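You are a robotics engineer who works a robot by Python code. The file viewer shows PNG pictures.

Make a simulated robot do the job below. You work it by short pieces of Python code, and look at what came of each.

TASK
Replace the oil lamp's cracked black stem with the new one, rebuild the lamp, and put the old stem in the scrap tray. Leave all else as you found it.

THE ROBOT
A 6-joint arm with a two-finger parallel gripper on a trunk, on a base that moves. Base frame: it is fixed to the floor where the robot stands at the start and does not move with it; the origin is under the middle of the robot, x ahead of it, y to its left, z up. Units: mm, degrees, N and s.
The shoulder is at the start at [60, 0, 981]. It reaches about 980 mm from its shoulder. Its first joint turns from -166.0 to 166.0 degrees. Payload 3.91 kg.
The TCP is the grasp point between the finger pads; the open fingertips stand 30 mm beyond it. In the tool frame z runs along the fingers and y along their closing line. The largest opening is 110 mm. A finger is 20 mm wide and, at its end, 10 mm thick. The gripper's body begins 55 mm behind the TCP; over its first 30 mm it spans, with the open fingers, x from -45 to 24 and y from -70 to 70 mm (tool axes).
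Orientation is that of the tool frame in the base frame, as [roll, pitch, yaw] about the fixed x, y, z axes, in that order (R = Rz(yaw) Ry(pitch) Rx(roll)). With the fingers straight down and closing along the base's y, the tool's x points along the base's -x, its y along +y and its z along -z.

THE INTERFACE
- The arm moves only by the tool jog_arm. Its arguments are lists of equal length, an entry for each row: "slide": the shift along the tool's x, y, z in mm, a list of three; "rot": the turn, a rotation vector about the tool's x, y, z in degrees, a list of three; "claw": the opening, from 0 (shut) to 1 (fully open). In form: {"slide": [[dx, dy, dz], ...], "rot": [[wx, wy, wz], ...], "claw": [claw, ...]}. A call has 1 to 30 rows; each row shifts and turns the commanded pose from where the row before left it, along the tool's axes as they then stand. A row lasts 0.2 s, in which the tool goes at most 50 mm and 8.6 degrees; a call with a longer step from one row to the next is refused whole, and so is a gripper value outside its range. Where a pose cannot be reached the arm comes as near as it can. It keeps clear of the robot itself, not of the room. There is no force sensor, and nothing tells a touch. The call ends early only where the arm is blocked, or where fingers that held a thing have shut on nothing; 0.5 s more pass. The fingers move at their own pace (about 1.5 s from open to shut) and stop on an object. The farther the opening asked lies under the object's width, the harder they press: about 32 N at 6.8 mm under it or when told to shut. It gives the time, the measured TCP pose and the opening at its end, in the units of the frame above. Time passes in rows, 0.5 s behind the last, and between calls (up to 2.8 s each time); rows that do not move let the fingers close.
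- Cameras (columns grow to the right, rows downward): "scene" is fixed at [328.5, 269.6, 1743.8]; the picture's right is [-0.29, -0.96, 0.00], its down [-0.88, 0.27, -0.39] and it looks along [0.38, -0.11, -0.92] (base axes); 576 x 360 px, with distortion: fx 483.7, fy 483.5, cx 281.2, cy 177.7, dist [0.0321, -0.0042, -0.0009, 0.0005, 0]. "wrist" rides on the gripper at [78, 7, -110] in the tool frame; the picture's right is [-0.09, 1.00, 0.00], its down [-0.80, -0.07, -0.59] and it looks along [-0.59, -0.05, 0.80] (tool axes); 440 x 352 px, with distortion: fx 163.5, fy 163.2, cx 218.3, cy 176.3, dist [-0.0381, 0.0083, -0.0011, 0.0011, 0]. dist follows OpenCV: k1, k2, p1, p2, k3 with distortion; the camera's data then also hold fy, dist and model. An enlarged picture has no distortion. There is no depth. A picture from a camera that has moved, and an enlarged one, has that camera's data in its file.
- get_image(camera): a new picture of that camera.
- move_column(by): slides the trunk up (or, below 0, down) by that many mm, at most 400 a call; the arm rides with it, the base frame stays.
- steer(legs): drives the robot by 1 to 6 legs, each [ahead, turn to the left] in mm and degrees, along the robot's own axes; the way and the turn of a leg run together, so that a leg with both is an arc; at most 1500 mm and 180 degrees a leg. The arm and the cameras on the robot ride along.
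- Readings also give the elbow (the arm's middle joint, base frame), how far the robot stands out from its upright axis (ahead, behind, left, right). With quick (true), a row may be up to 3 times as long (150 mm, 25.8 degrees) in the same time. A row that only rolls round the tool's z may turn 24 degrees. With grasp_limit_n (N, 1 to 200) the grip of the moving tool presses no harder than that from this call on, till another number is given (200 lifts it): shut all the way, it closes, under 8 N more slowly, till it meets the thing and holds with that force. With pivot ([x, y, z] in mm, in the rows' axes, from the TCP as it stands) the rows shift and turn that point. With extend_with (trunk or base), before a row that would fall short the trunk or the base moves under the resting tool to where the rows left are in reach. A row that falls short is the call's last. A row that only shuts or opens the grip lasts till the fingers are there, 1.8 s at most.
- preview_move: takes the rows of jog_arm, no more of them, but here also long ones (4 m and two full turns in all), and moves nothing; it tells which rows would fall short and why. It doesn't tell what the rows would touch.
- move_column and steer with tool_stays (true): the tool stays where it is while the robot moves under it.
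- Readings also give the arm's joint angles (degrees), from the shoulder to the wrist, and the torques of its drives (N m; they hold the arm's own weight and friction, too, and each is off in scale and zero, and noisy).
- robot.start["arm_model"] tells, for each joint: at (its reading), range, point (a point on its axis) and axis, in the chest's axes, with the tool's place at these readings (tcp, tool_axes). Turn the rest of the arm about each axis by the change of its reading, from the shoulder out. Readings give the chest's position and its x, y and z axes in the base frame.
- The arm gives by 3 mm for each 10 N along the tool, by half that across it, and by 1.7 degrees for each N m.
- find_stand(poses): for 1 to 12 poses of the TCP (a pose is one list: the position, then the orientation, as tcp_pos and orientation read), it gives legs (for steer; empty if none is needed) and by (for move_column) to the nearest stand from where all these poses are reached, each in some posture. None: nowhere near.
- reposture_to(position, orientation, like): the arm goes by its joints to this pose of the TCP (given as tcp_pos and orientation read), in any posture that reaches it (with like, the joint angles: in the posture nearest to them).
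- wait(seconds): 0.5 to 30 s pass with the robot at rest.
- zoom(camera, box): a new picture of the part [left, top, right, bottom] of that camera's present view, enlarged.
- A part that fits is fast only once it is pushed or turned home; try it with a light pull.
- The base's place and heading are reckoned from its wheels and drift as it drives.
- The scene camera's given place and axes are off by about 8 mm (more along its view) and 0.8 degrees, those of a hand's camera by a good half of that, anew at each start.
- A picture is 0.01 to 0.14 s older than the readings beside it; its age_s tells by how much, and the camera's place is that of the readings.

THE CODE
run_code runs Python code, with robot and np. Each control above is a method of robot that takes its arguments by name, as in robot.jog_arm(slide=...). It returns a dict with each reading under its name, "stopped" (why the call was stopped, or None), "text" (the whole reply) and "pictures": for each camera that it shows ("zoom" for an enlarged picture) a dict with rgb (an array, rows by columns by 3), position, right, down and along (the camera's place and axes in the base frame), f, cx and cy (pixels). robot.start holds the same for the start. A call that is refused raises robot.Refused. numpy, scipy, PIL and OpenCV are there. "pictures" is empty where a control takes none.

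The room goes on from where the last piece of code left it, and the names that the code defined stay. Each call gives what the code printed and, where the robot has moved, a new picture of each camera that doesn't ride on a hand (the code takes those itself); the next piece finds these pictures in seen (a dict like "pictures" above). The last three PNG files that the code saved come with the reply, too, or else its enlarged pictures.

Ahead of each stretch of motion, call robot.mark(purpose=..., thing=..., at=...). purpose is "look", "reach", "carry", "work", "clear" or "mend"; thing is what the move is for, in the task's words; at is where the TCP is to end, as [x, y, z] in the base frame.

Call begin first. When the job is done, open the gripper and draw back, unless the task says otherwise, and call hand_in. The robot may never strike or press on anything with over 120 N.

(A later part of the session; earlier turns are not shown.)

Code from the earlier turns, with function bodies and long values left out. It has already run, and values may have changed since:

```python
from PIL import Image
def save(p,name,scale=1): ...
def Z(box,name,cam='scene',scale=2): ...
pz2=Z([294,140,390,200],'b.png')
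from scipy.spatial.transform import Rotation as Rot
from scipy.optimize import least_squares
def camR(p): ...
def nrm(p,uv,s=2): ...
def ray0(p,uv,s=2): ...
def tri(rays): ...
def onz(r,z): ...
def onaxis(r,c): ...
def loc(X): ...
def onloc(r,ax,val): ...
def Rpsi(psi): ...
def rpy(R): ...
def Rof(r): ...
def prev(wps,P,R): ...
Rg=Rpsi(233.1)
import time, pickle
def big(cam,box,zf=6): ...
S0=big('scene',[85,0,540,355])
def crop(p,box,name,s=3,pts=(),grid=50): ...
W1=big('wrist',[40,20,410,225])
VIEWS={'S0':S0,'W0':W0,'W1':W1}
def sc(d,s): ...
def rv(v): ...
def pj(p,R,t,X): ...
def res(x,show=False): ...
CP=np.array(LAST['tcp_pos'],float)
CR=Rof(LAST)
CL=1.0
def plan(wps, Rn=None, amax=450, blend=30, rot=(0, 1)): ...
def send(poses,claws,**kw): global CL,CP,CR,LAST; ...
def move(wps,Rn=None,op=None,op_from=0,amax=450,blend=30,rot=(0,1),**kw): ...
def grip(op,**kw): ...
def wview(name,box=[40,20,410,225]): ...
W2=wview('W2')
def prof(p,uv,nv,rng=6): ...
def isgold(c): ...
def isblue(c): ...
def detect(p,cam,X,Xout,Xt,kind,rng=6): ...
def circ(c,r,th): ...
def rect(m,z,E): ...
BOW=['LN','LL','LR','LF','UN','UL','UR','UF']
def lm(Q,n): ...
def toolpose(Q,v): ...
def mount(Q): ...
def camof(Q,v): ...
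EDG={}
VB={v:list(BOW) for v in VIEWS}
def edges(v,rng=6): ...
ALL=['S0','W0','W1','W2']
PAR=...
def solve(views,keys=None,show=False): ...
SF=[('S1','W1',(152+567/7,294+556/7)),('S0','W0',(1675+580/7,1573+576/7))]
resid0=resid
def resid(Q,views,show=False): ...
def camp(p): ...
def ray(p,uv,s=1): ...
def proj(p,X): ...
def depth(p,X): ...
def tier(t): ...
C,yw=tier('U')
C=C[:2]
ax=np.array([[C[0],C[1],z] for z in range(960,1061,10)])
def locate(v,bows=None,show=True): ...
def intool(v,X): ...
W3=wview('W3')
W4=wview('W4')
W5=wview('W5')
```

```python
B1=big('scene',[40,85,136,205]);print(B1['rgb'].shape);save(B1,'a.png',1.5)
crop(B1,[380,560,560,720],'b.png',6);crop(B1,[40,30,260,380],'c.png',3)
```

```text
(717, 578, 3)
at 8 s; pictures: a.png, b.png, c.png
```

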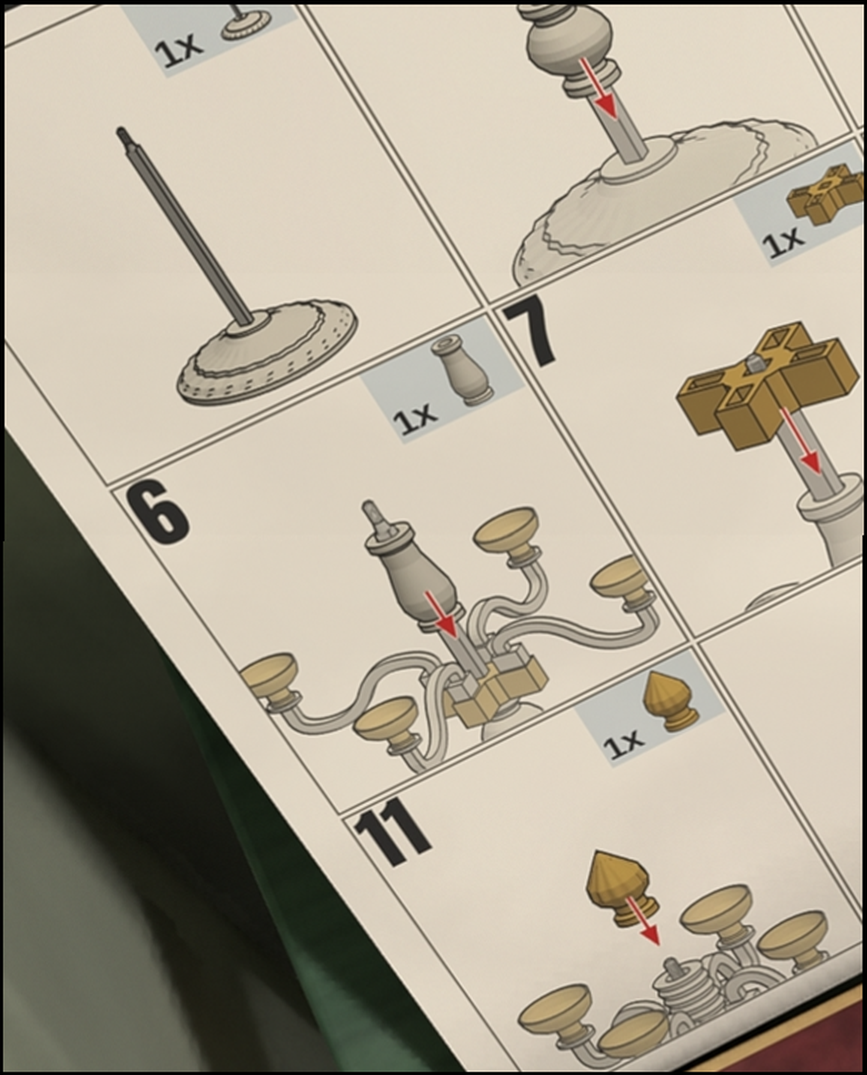

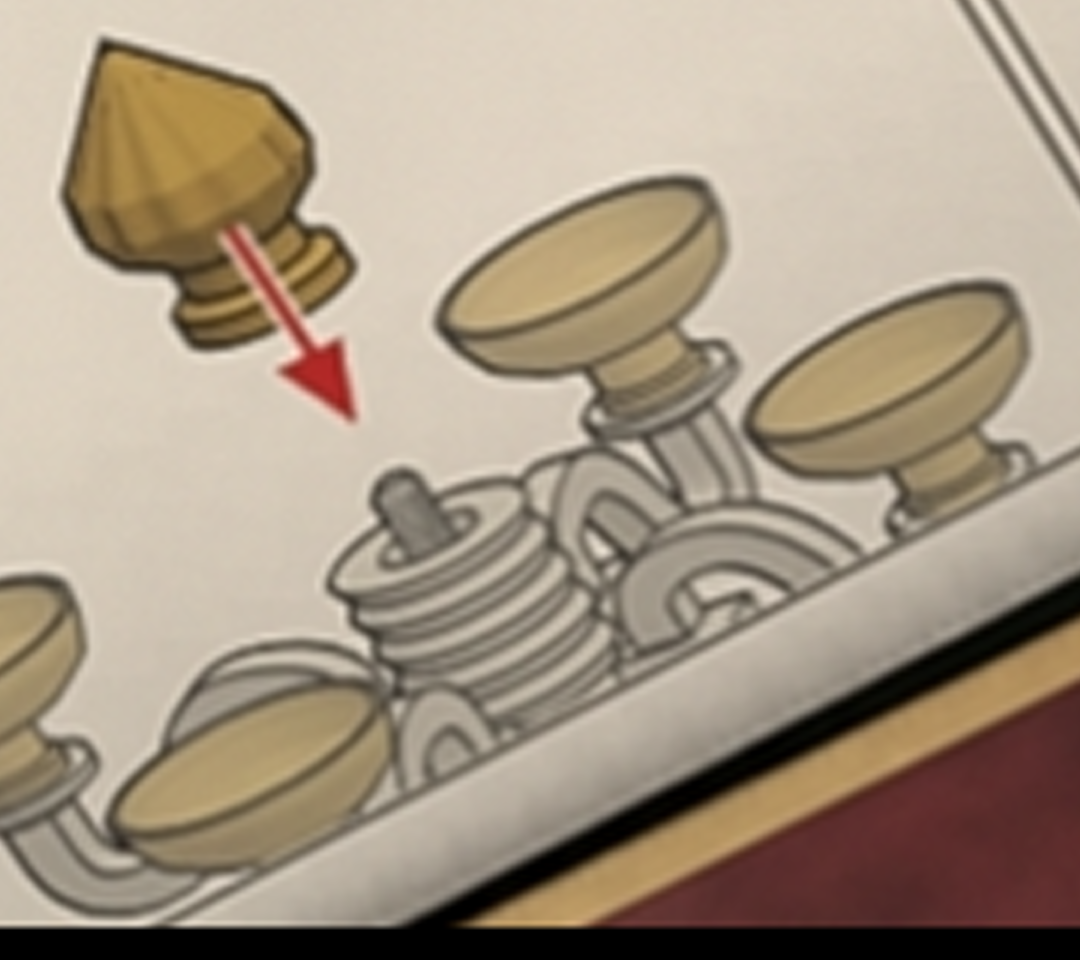

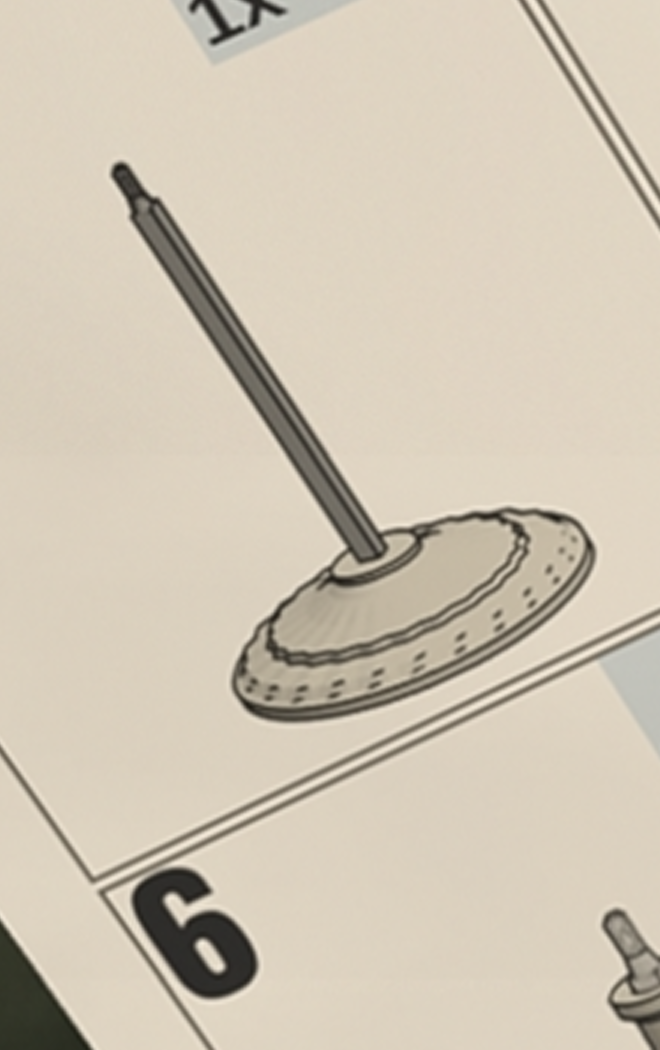

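```python
resid(PAR,['W3','W4','W5'],True)
crop(B1,[220,320,300,390],'a.png',12)
crop(S0,[780,110,880,210],'b.png',9)
crop(S0,[880,380,1000,520],'c.png',7)
```

```text
LN 42 0.51; LL 16 0.38; LR 43 0.48; LF 14 0.25; UN 48 0.62; UL 11 0.71; UR 47 0.61; UF 13 1.09; pm 53 0.02; rm 39 0.01; 
LN 42 0.44; LL 25 0.26; LR 43 0.51; LF 22 0.77; UN 48 0.59; UL 9 0.44; UR 47 0.57; UF 15 0.24; pm 54 0.04; rm 36 0.03; 
LN 45 0.6; LL 24 0.86; LR 41 0.4; LF 22 0.68; UN 43 0.5; UL 20 0.75; UR 48 0.38; UF 22 0.22; pm 62 0.14; rm 38 0.14; 
[ 0.35 -0.08] [0.03 0.26] [-0.35  0.21] [0.11 0.2 ] SF [0.68 0.45] SF [-0.43 -0.37]
at 8 s; pictures: a.png, b.png, c.png
```

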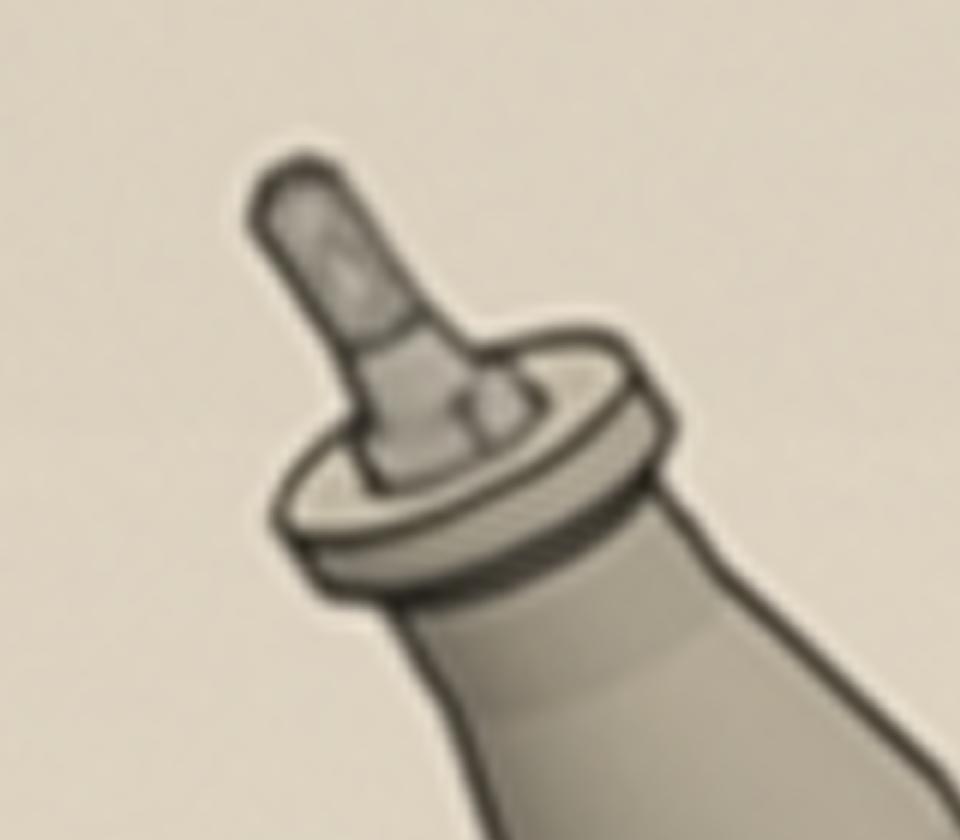

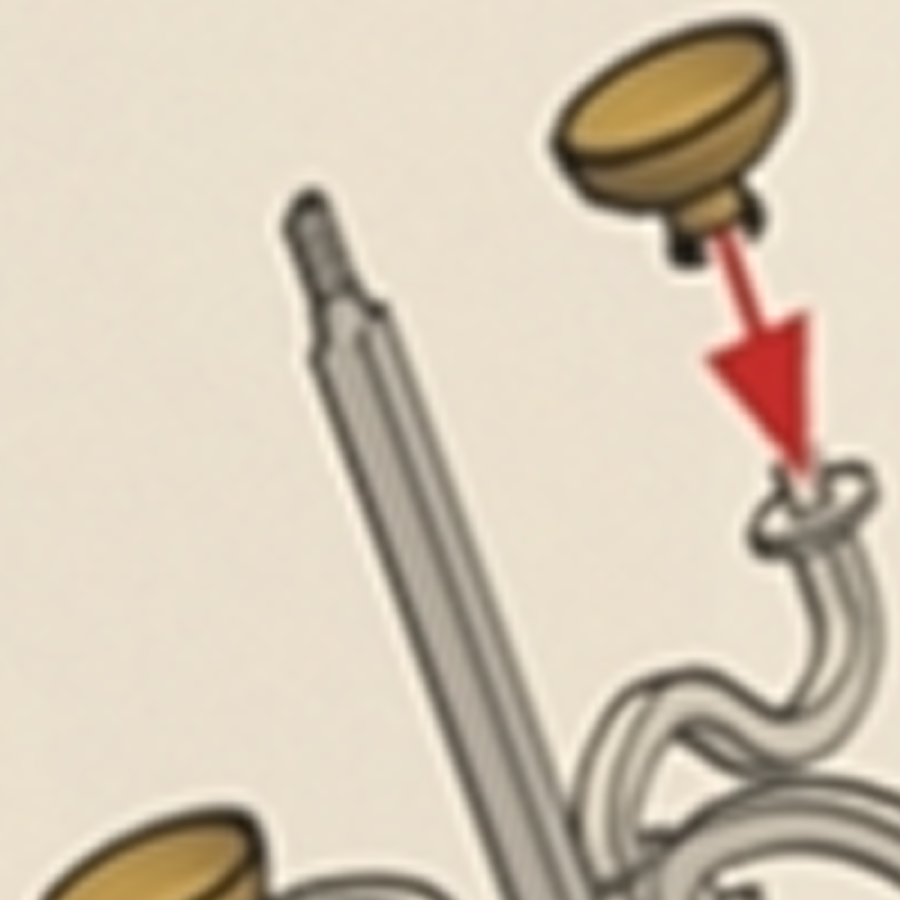

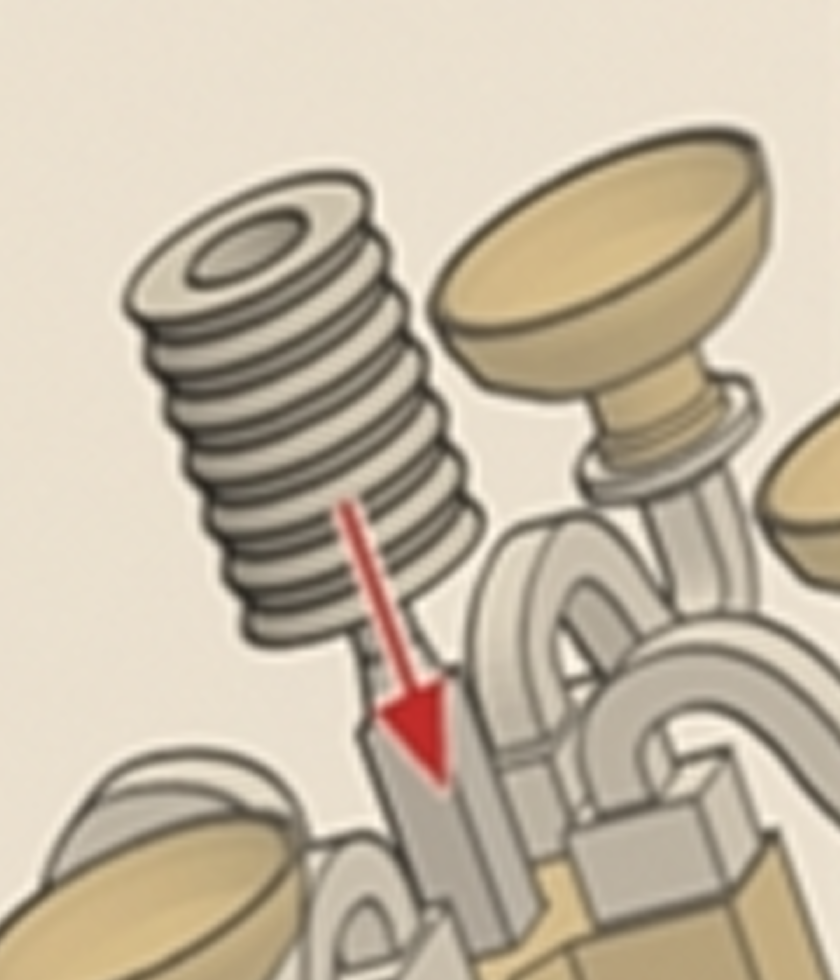

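```python
robot.mark(purpose='mend',thing='finial of the oil lamp',at=[621.2,66.3,1050])
grip(40)
Rv=rv([.22,-.06,0])@Rpsi(232.9)
move([([621.2,66.3,1050],60)],Rv)
W6=wview('W6');locate('W6');e=intool('W6',[C[0],C[1],1035]);print(e)
if np.abs(e[:2]).max()<1:
    robot.mark(purpose='work',thing='finial of the oil lamp',at=[621.2,66.3,1057])
    grip(0,grasp_limit_n=70)
    move([([621.2,66.3,1057],15)])
    W7=wview('W7');locate('W7');print(intool('W7',[C[0],C[1],1035]))
    crop(W7,[900,560,1400,1060],'b.png',2,proj(W7,ax))
```

```text
rows 1 t 9.5 cmd [ 621.5   66.6 1074. ] err [0.  0.8 2.4] rot err [-0.22  0.04 -0.2 ] open 40.3 stopped None
   q [-10.7, -3.9, 0.0, 115.6, -0.2, 68.4, -42.0] tau [-0.35, -8.0, 0.31, -8.52, -0.09, -0.01, -0.03] trunk [-406.0, 204.0]
rows 3 t 11.2 cmd [ 621.2   66.3 1050. ] err [-0.6  1.1 -1.1] rot err [ 0.06  0.1  -0.3 ] open 40.3 stopped None
   q [-10.4, -2.9, 0.0, 118.8, 0.3, 64.1, -42.6] tau [-0.28, -8.11, 0.41, -7.98, -0.09, -0.1, -0.02] trunk [-406.0, 204.0]
W6 d [-0.1   0.01  0.03  0.45 -0.32  1.33] P [ 621.05   67.08 1050.23] P-cmd [-0.15  0.78  0.23] rot vs Rg [ 0.18  0.05 -0.47] [('LN', 45), ('LL', 17), ('LR', 43), ('LF', 19), ('UN', 48), ('UR', 48), ('pm', 53), ('rm', 34)]
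[-0.02 -0.78 15.23]
rows 1 t 12.0 cmd [ 621.2   66.3 1050. ] err [0.2 0.1 0.6] rot err [-0.    0.02 -0.3 ] open 26.4 stopped None
   q [-10.4, -2.9, 0.0, 118.7, 0.2, 64.1, -42.6] tau [-0.86, -8.14, 0.41, -7.55, 0.38, 0.44, -0.08] trunk [-406.0, 204.0]
rows 3 t 12.8 cmd [ 621.2   66.3 1057. ] err [ 0.3  0.2 -6.4] rot err [-0.08  0.08 -0.3 ] open 26.4 stopped None
   q [-10.4, -3.0, 0.0, 118.6, 0.1, 64.4, -42.5] tau [-1.66, -14.88, 0.17, -15.74, 0.39, -0.26, -0.03] trunk [-406.0, 204.0]
W7 d [-0.07  0.07  0.03  0.29  0.13  0.43] P [ 621.79   66.63 1051.03] P-cmd [ 0.59  0.33 -5.97] rot vs Rg [ 0.07  0.09 -0.47] [('LN', 44), ('LL', 25), ('LR', 43), ('LF', 23), ('UN', 48), ('UL', 11), ('UR', 48), ('UF', 16), ('pm', 53), ('rm', 25)]
[ 0.05  0.09 16.04]
at 13 s; pictures: scene, b.png
```

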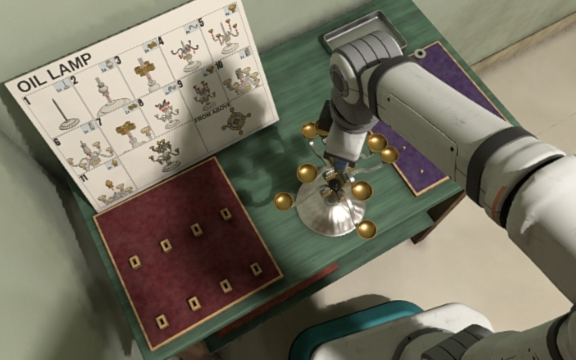

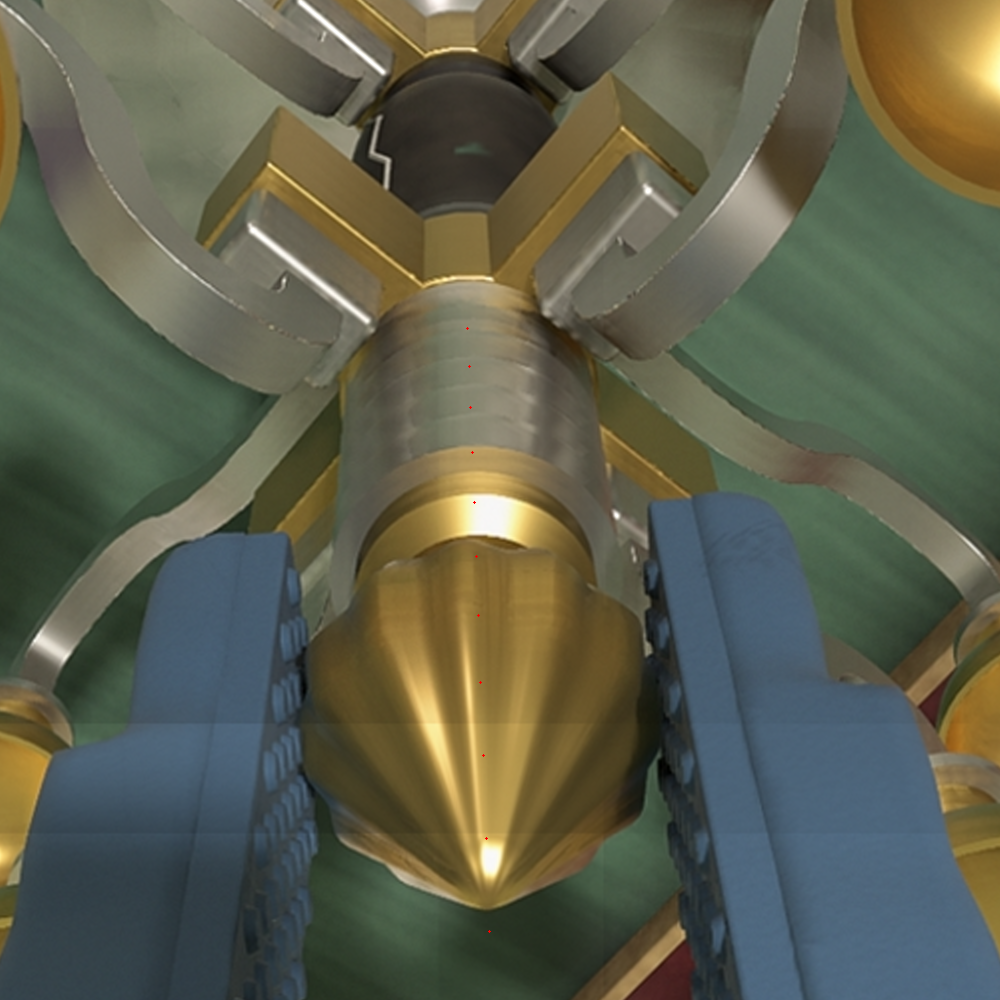

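```python
def lampfit(v,bows,dof=6):
    # camera from the mats only, then the rigid shift of the given bowls
    p=VIEWS[v]
    if v[0]=='W':
        PAR.setdefault('d'+v,np.zeros(6));VB[v]=[]
        for rng in [7,3]: edges(v,rng);solve([v],['d'+v])
    VB[v]=bows;edges(v,6);cam=camof(PAR,v);c=np.mean([PAR[b] for b in bows],0)
    def f(x):
        o=[x/[5,5,5,5] if v[0]=='W' else x/[5,5,.001,5]]
        for n,par,uv,nv in EDG[v]:
            if n in bows:
                X=(circ(PAR[n],PAR['rb'][0],par)-c)@rv([0,0,x[3]]).T+c+x[:3];e=((pj(p,*cam,X)-uv)*nv).sum(1);o.append(e/(1+(e/.7)**2)**.35)
        return np.concatenate(o)
    x=least_squares(f,np.zeros(4)).x;print(v,'lamp shift xyz,yaw',x,'tool',toolpose(PAR,v)[1] if v[0]=='W' else '');return x
for v in ['W3','W4','W5','W6','W7']: lampfit(v,BOW)
S3=big('scene',[270,110,400,242]);VIEWS['S3']=S3;lampfit('S3',BOW);save(S3,'a.png',1.3)
```

```text
W3 lamp shift xyz,yaw [-0.1  -0.13 -0.08  0.  ] tool [ 621.63   66.86 1050.91]
W4 lamp shift xyz,yaw [-0.1   0.03 -0.18  0.02] tool [ 621.83   67.1  1050.52]
W5 lamp shift xyz,yaw [-0.07  0.26  0.52  0.03] tool [ 622.01   67.71 1081.1 ]
W6 lamp shift xyz,yaw [-0.04 -0.17 -0.66  0.04] tool [ 620.78   66.83 1049.8 ]
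W7 lamp shift xyz,yaw [-0.09 -0.24 -0.1   0.05] tool [ 621.64   66.29 1051.  ]
S3 lamp shift xyz,yaw [ 0.01 -0.09  0.    0.02] tool
at 13 s; pictures: a.png
```

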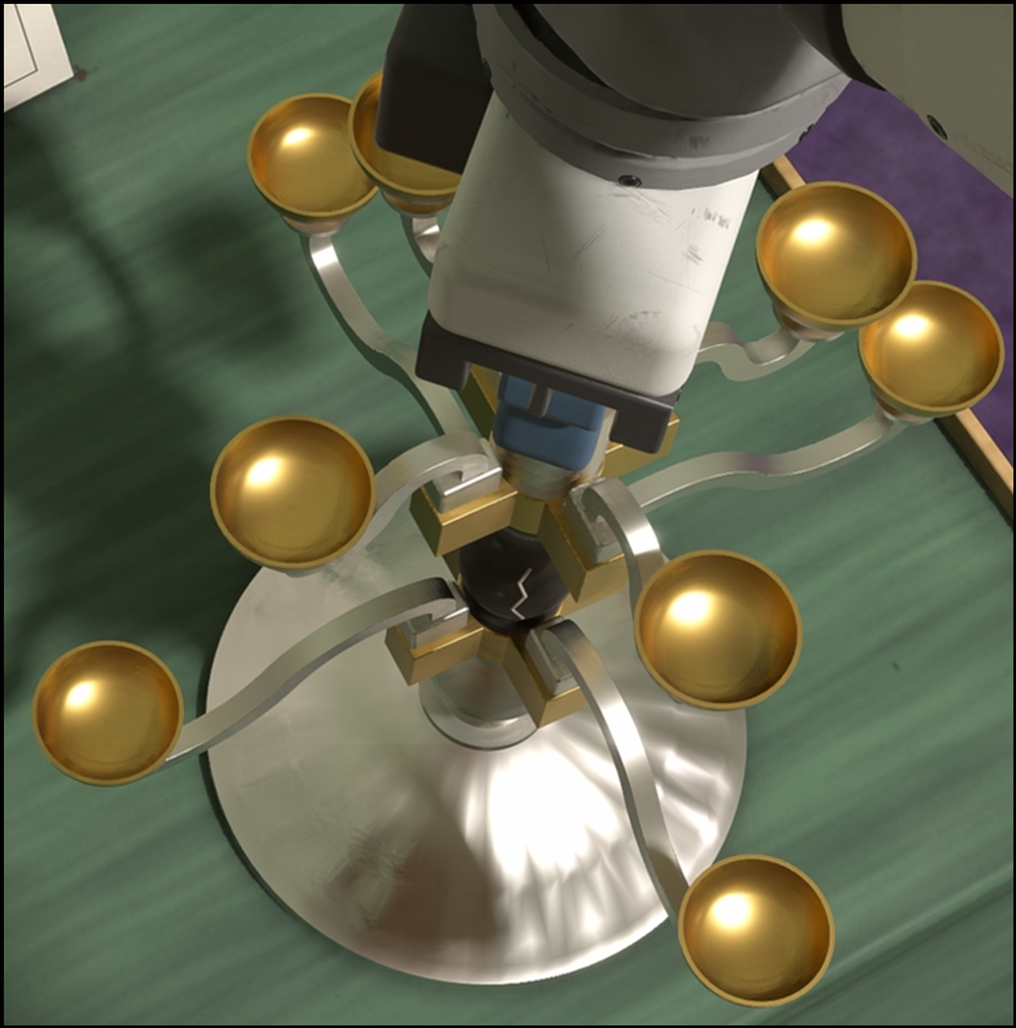

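```python
robot.mark(purpose='work',thing='finial of the oil lamp',at=[621.3,66.2,1051.5])
move([([621.3,66.2,1051.5],15)],rv([0,0,3])@Rv,grasp_limit_n=50)
W8=wview('W8');locate('W8');lampfit('W8',BOW)
crop(W8,[900,560,1400,1060],'b.png',2,proj(W8,ax))
```

```text
rows 3 t 13.7 cmd [ 621.3   66.2 1051.5] err [ 0.2  0.2 -0.9] rot err [ 0.19  0.13 -0.2 ] open 26.4 stopped None
   q [-10.3, -2.8, 0.0, 118.6, 0.3, 64.3, -45.8] tau [-0.45, -9.49, 0.55, -10.23, -0.05, -0.38, -0.21] trunk [-406.0, 204.0]
W8 d [-0.22  0.08  0.02  0.23  0.17  0.46] P [ 621.73   66.57 1051.06] P-cmd [ 0.43  0.37 -0.44] rot vs Rg [0.2  0.15 2.62] [('LN', 38), ('LL', 20), ('LR', 43), ('LF', 24), ('UN', 47), ('UL', 11), ('UR', 48), ('UF', 19), ('pm', 53), ('rm', 35)]
W8 lamp shift xyz,yaw [-0.1  -0.45 -0.23  0.1 ] tool [ 621.62   65.97 1050.89]
at 14 s; pictures: scene, b.png
```

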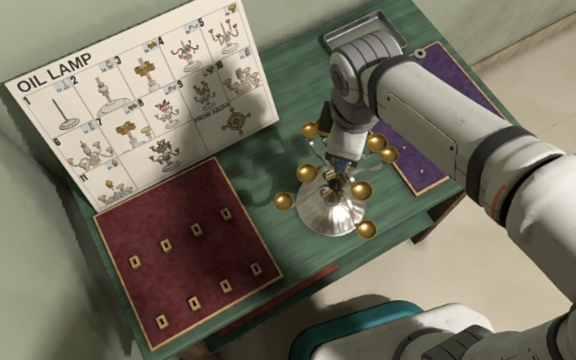

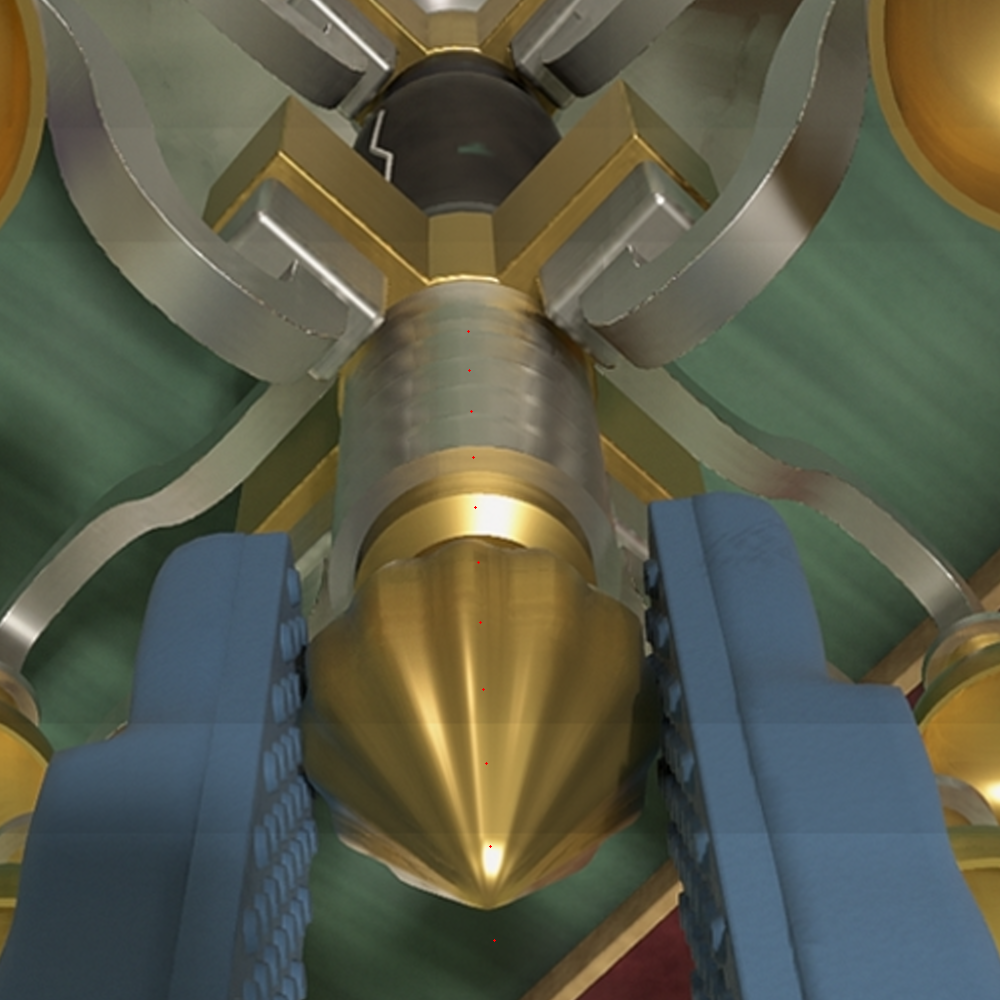

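```python
def turn(deg,dz=0,step=15,dxy=(0,0),**kw):
    n=int(np.ceil(abs(deg)/step))
    return send([(CP+np.array([dxy[0],dxy[1],dz])*k/n,rv([0,0,deg*k/n])@CR) for k in range(1,n+1)],[CL]*n,**kw)
robot.mark(purpose='work',thing='finial of the oil lamp',at=[621.3,66.3,1053])
n=7
send([(np.array([621.3,66.3,1051.5+1.5*k/n]),Rpsi(235.9+87*k/n)) for k in range(1,n+1)],[0]*n)
W9=wview('W9');locate('W9');lampfit('W9',BOW)
crop(W9,[900,560,1400,1060],'b.png',2,proj(W9,ax));save(W9,'a.png',.6)
```

```text
rows 7 t 15.7 cmd [ 621.3   66.3 1053. ] err [ 0.3  0.2 -2.1] rot err [-0.1  0.2 -0.1] open 26.4 stopped None
   q [-10.5, -2.8, 0.0, 118.4, -0.1, 64.5, -132.5] tau [-0.19, -10.15, 0.47, -10.96, -0.02, -0.25, -0.09] trunk [-406.0, 204.0]
W9 d [-0.03 -0.05  0.07  0.08  0.01  0.44] P [ 621.68   66.51 1051.34] P-cmd [ 0.38  0.21 -1.66] rot vs Rg [ 0.01  0.22 89.77] [('LN', 29), ('LL', 16), ('LR', 21), ('LF', 48), ('UN', 17), ('UL', 13), ('UR', 11), ('UF', 47), ('pm', 16), ('rm', 33)]
W9 lamp shift xyz,yaw [ 0.07 -0.17 -0.19  0.1 ] tool [ 621.71   66.35 1051.28]
at 16 s; pictures: scene, b.png, a.png
```

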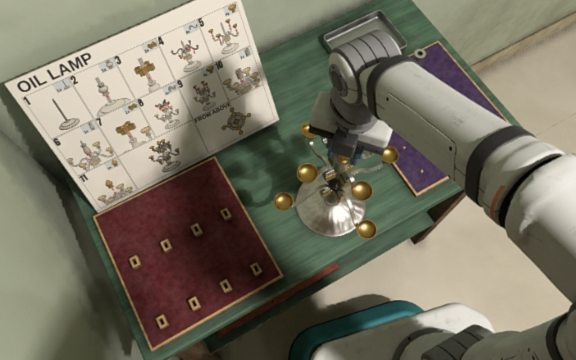

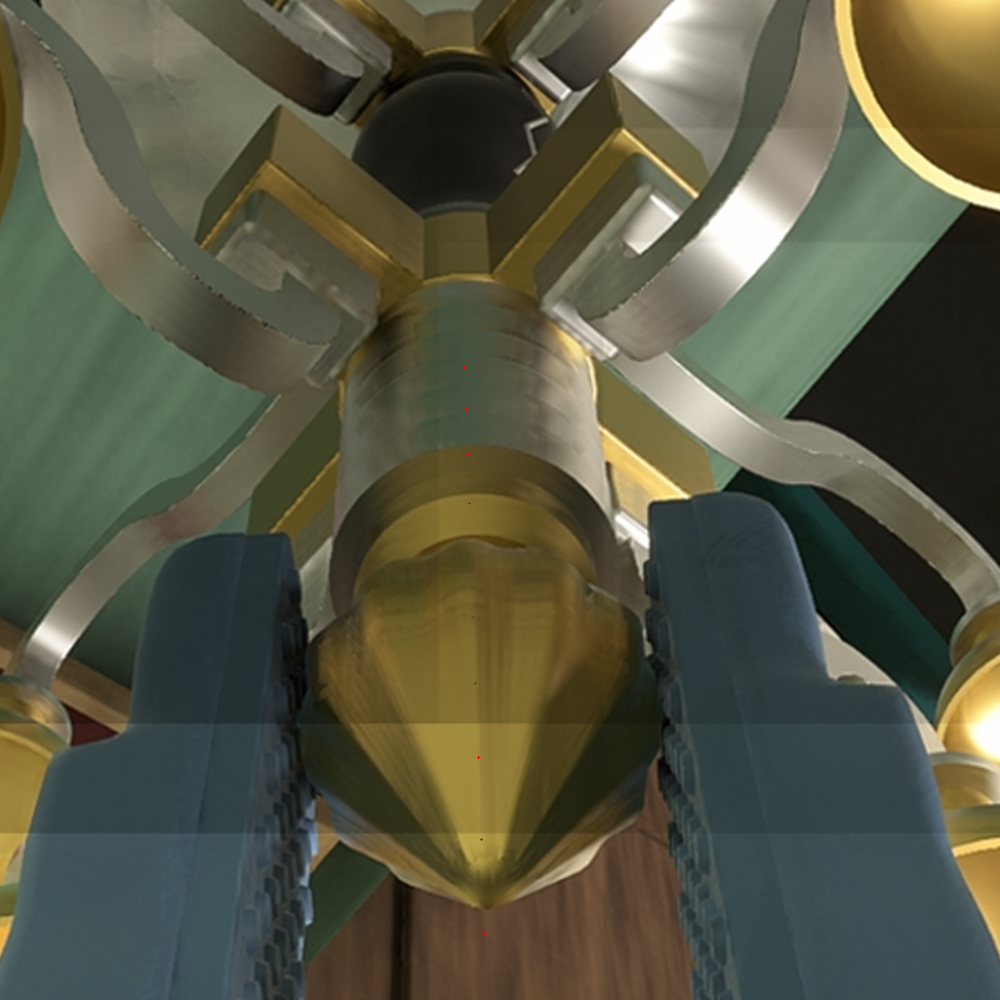

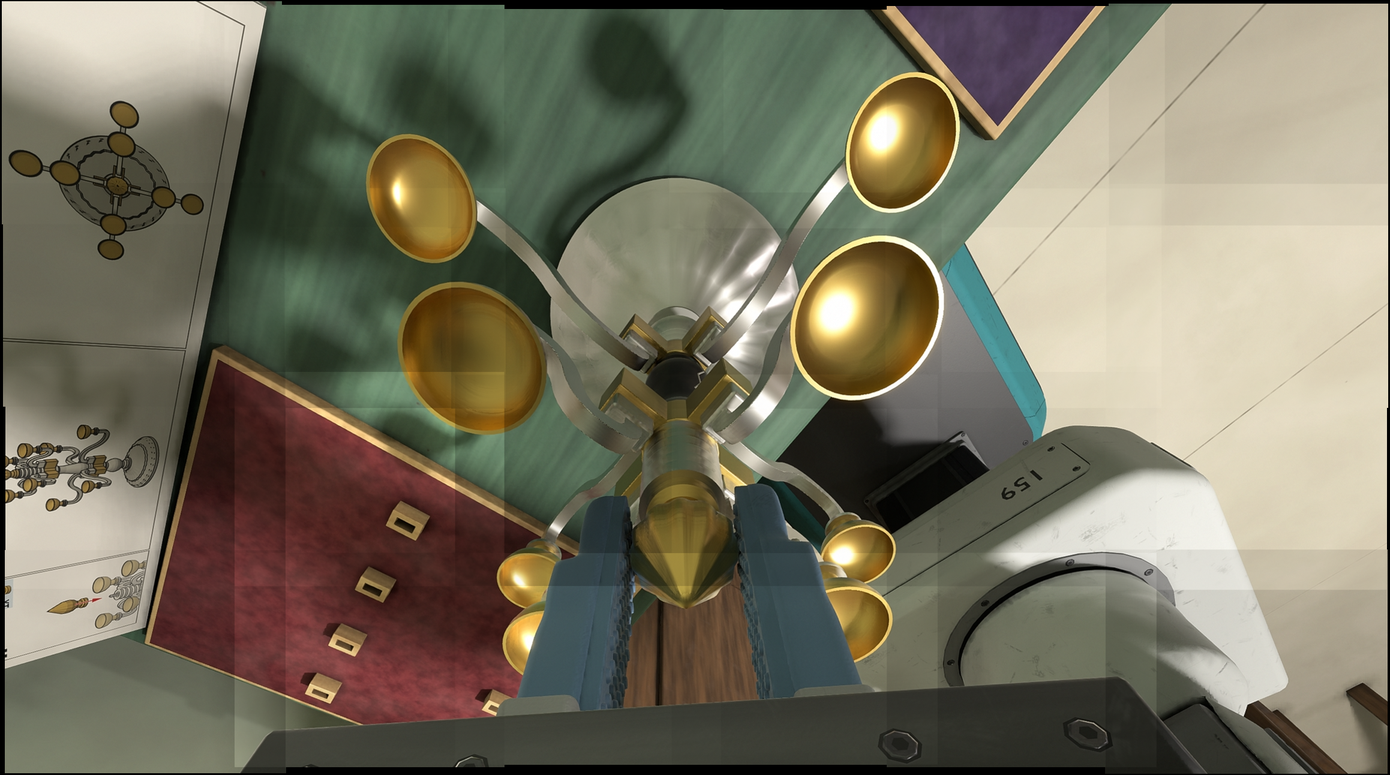

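```python
ALL=['S0','W0','W1','W2','W3','W4','W5','W6','W7','W8','W9']
for v in ALL: VB[v]=BOW;edges(v,3)
t=time.time();solve(ALL,show=True);print(time.time()-t)
for k in ['sc','wc','zm','rb']: print(k,PAR[k])
tier('L');C,yw=tier('U');C=C[:2];yaw0=np.radians(yw)
ax=np.array([[C[0],C[1],z] for z in range(960,1061,10)])
for v in ALL[2:]: print(v,toolpose(PAR,v)[1],PAR['d'+v],intool(v,[C[0],C[1],1035]))
ims=[crop(W,[1040,670,1240,880],None,3) for W in (W4,W7,W8,W9)]
Image.fromarray(np.vstack([np.hstack(ims[:2]),np.hstack(ims[2:])])).save('a.png')
```

```text
S0 pts 0.9 LN 46 0.46; LL 48 0.49; LR 34 0.54; LF 32 0.34; UN 44 0.46; UL 48 0.45; UR 35 0.47; UF 34 0.57; pm 119 0.07; rm 44 0.1; 
W0 pts 0.92 LN 46 0.62; LL 28 0.71; LR 33 0.56; UN 10 1.4; pm 52 0.03; rm 54 0.04; 
W1 pts 1.71 LN 25 0.35; LL 33 0.53; LR 36 0.49; LF 18 0.65; UN 38 0.13; UL 35 0.45; UR 36 0.38; UF 42 0.68; pm 130 0.06; rm 17 0.07; 
W2 pts 0.94 LN 42 0.37; LL 19 0.31; LR 38 0.24; LF 18 0.41; UN 44 0.51; UR 48 0.47; UF 16 0.34; pm 63 0.1; rm 42 0.05; 
LN 41 0.49; LL 18 0.36; LR 44 0.54; LF 14 0.37; UN 48 0.72; UL 11 0.69; UR 48 0.72; UF 13 0.56; pm 53 0.09; rm 35 0.05; 
LN 42 0.43; LL 28 0.46; LR 44 0.52; LF 22 0.65; UN 48 0.81; UL 9 1.19; UR 48 0.63; UF 15 0.46; pm 54 0.1; rm 40 0.06; 
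LN 44 0.33; LL 24 0.29; LR 41 0.32; LF 23 0.43; UN 43 0.41; UL 15 0.31; UR 48 0.37; UF 19 0.33; pm 62 0.1; rm 35 0.1; 
LN 44 0.46; LL 17 0.26; LR 44 0.5; LF 19 0.57; UN 45 0.28; UR 48 0.45; UF 9 0.92; pm 53 0.08; rm 40 0.05; 
LN 44 0.53; LL 27 0.48; LR 43 0.53; LF 23 0.66; UN 44 0.31; UL 9 0.57; UR 48 0.34; UF 15 0.25; pm 53 0.14; rm 28 0.02; 
LN 39 0.37; LL 20 0.53; LR 43 0.43; LF 24 0.91; UN 38 0.45; UL 10 0.81; UR 32 0.21; UF 19 0.5; pm 53 0.07; rm 34 0.08; 
LN 29 0.93; LL 20 0.54; LR 18 0.58; LF 48 0.44; UN 17 0.89; UL 11 0.22; UR 10 0.69; UF 46 0.65; pm 16 0.26; rm 25 0.15; 
[ 0.7  -0.09] [0.24 0.23] [-0.34  0.44] [0.11 0.33] SF [0.84 0.6 ] SF [-0.32 -0.43] 
23.345257997512817
sc [  0.2   -0.02  -0.2    3.2  -13.13 -27.32]
wc [-0.02  0.05  0.11  0.58 -2.99  4.55]
zm [813.9]
rb [16.8]
L [621.58  66.78 936.02] [8.13 8.08 8.11 8.12] 8.111661867193284 [104.75 104.66 104.82 104.7 ] [936.1  935.8  936.21 935.95]
U [ 621.55   66.79 1017.43] [8.12 8.09 8.1  8.02] 8.084115088045706 [62.91 62.79 62.84 62.81] [1017.18 1017.29 1017.65 1017.59]
W1 [ 626.58   42.39 1109.34] [-0.05 -0.02  0.01 -0.42  0.79 -0.06] [ 5.14 24.44 74.32]
W2 [ 623.14   66.49 1088.15] [ 0.01 -0.03 -0.03  0.04 -0.61 -0.15] [ 0.56  1.55 53.15]
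W3 [ 621.58   67.11 1050.6 ] [ 0.02 -0.02 -0.04  0.28  0.41 -0.5 ] [ 0.23 -0.14 15.6 ]
W4 [ 621.78   67.18 1050.28] [ 0.11 -0.07 -0.03  0.28  0.38 -0.32] [ 0.41 -0.03 15.29]
W5 [ 621.85   67.46 1080.53] [-0.02  0.14  0.02 -0.55 -1.04 -0.37] [ 0.95  0.14 45.52]
W6 [ 620.8    67.09 1050.  ] [-0.04 -0.04  0.01  0.2  -0.31  1.1 ] [-0.16 -0.82 15.  ]
W7 [ 621.57   66.67 1050.85] [-0.02  0.03  0.02  0.07  0.17  0.25] [-0.06  0.05 15.85]
W8 [ 621.5    66.49 1050.85] [-0.14  0.03  0.01  0.    0.09  0.25] [-0.23  0.06 15.85]
W9 [ 621.68   66.65 1051.09] [ 0.01 -0.01  0.04  0.08  0.15  0.19] [-0.16 -0.09 16.09]
at 16 s; pictures: a.png
```

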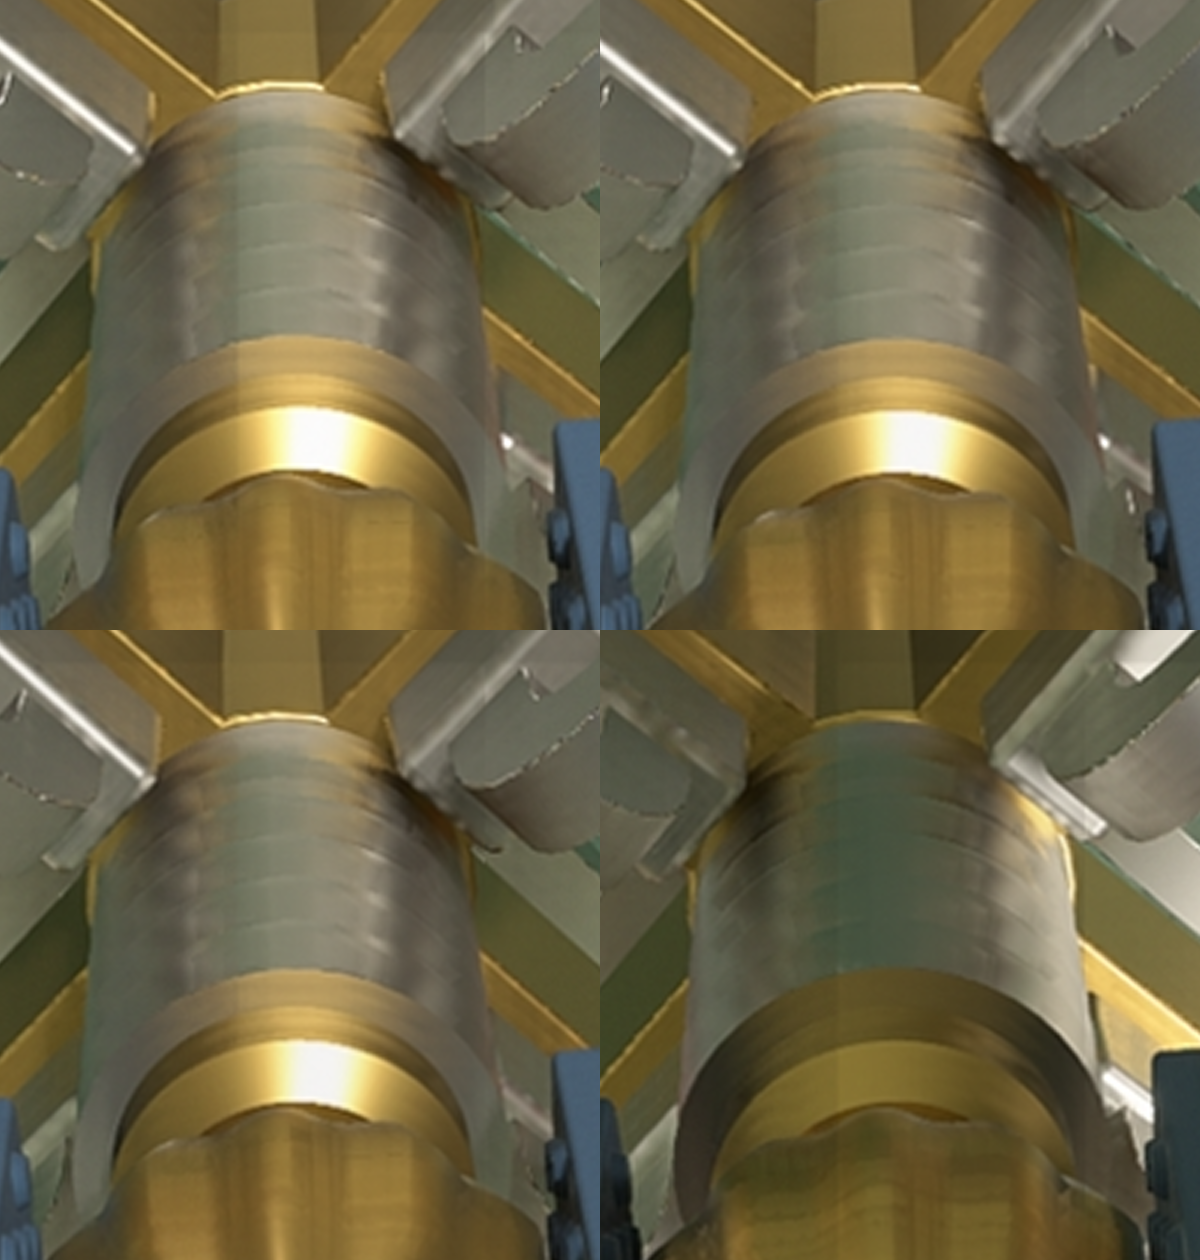

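```python
def rollrows(P0,psi0,P1,psi1,step=23.6):
    n=int(np.ceil(abs(psi1-psi0)/step));P0=np.array(P0,float);P1=np.array(P1,float)
    return [(P0+(P1-P0)*k/n,Rpsi(psi0+(psi1-psi0)*k/n)) for k in range(1,n+1)]
XY=[621.3,66.4]
a=rollrows(CP,322.9,XY+[1052],352.9);b=rollrows(XY+[1052],352.9,XY+[1050],22.9)
txt=prev(a+b,CP,CR);print(txt)
if txt.startswith('every'):
    robot.mark(purpose='work',thing='finial of the oil lamp',at=XY+[1053])
    send(a+[a[-1]]+b,[0]*len(a)+[35/110]*(1+len(b)))
    W10=wview('W10');locate('W10');print(intool('W10',[C[0],C[1],1035]))
    crop(W10,[900,560,1400,1060],'b.png',2,proj(W10,ax))
```

```text
every row is in reach
rows 17 t 19.7 cmd [ 621.3   66.4 1050. ] err [1.7 0.5 2.6] rot err [-0.08  0.18 -0.3 ] open 35.6 stopped None
   q [-10.5, -2.7, 0.0, 118.3, 0.0, 64.6, 167.6] tau [0.15, -8.04, 0.21, -8.37, -0.14, 0.03, -0.1] trunk [-406.0, 204.0]
W10 d [ 0.    0.02  0.18 -1.32  0.17 -1.19] P [ 621.68   67.07 1051.41] P-cmd [0.38 0.67 1.41] rot vs Rg [  0.24   0.17 149.68] [('LN', 19), ('LL', 37), ('LR', 24), ('LF', 30), ('UL', 25), ('UR', 10), ('UF', 36), ('pm', 68), ('rm', 23)]
[-0.16  0.21 16.41]
at 20 s; pictures: scene, b.png
```

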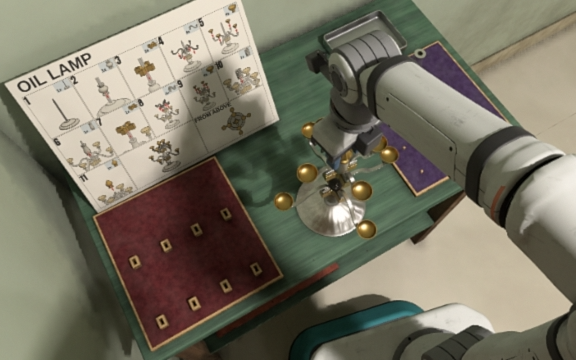

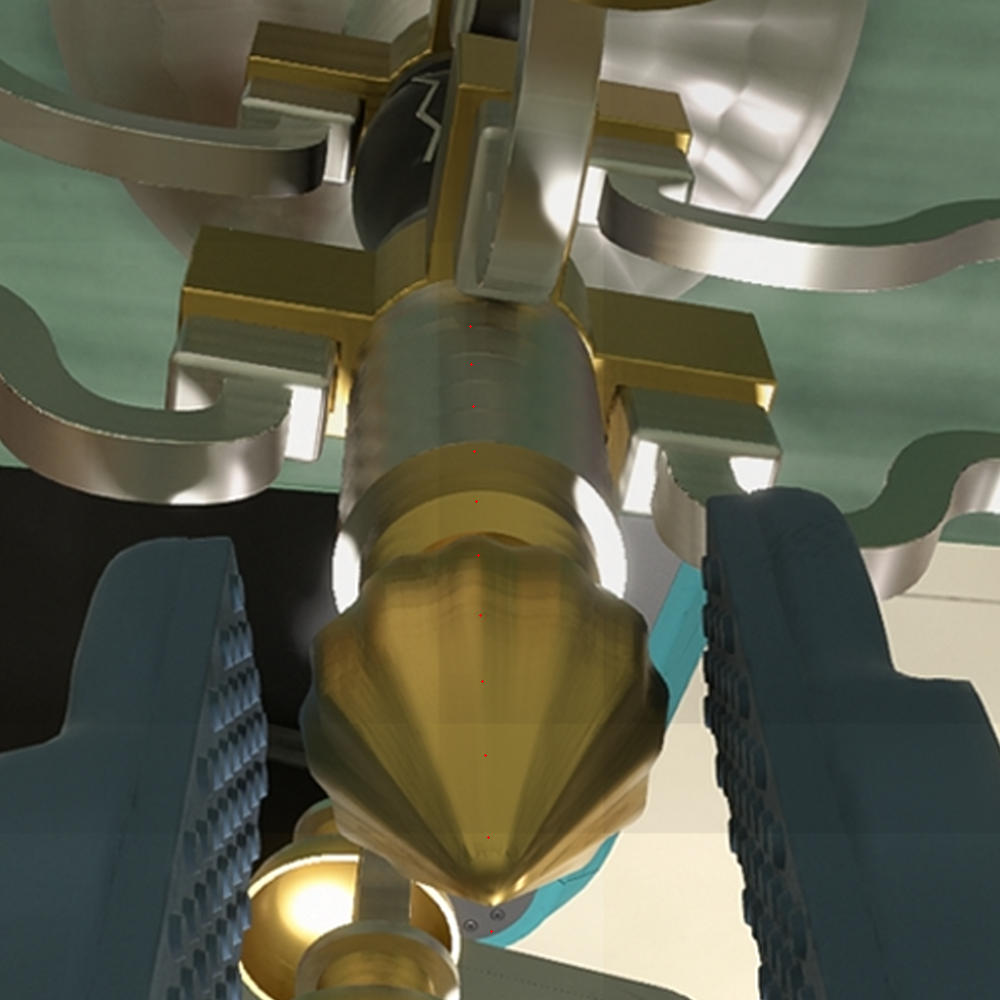

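```python
a=rollrows(XY+[1052],22.9,XY+[1055],352.9)
send([(CP,CR)]+a,[0]*(1+len(a)),grasp_limit_n=35)
W11=wview('W11');locate('W11');print(intool('W11',[C[0],C[1],1035]))
crop(W11,[900,560,1400,1060],'b.png',2,proj(W11,ax))
```

```text
Traceback (most recent call last):
  File "code31", line 2, in <module>
    send([(CP,CR)]+a,[0]*(1+len(a)),grasp_limit_n=35)
    ~~~~^^^^^^^^^^^^^^^^^^^^^^^^^^^^^^^^^^^^^^^^^^^^^
  File "code16", line 38, in send
    LAST=robot.jog_arm(slide=sl,rot=ro,claw=[float(c) for c in claws],**kw)
Refused: row 2 steps farther than a row can; nothing moved
at 20 s; pictures: scene
```

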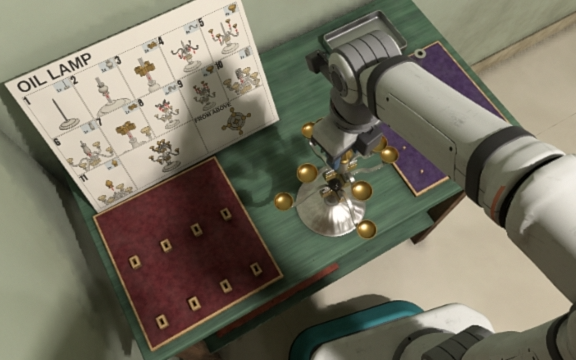

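```python
a=rollrows(CP,22.9,XY+[1055],352.9)
send([(CP,CR)]+a,[0]*(1+len(a)),grasp_limit_n=35)
W11=wview('W11');locate('W11');print(intool('W11',[C[0],C[1],1035]))
crop(W11,[900,560,1400,1060],'b.png',2,proj(W11,ax))
```

```text
rows 15 t 23.3 cmd [ 621.3   66.4 1055. ] err [ 1.1 -0.4 -3.4] rot err [ 0.12  0.19 -0.1 ] open 26.3 stopped None
   q [-10.5, -2.9, 0.0, 118.3, 0.0, 64.7, -162.7] tau [-0.9, -12.34, 0.46, -12.32, 0.27, 0.35, 0.0] trunk [-406.0, 204.0]
W11 d [-0.1   0.01  0.12 -0.34  0.59  0.69] P [ 622.06   66.59 1052.29] P-cmd [ 0.76  0.19 -2.71] rot vs Rg [  0.22   0.09 119.82] [('LL', 23), ('LR', 19), ('LF', 36), ('UN', 12), ('UL', 14), ('UF', 35), ('pm', 40), ('rm', 42)]
[-0.46 -0.13 17.29]
at 23 s; pictures: scene, b.png
```

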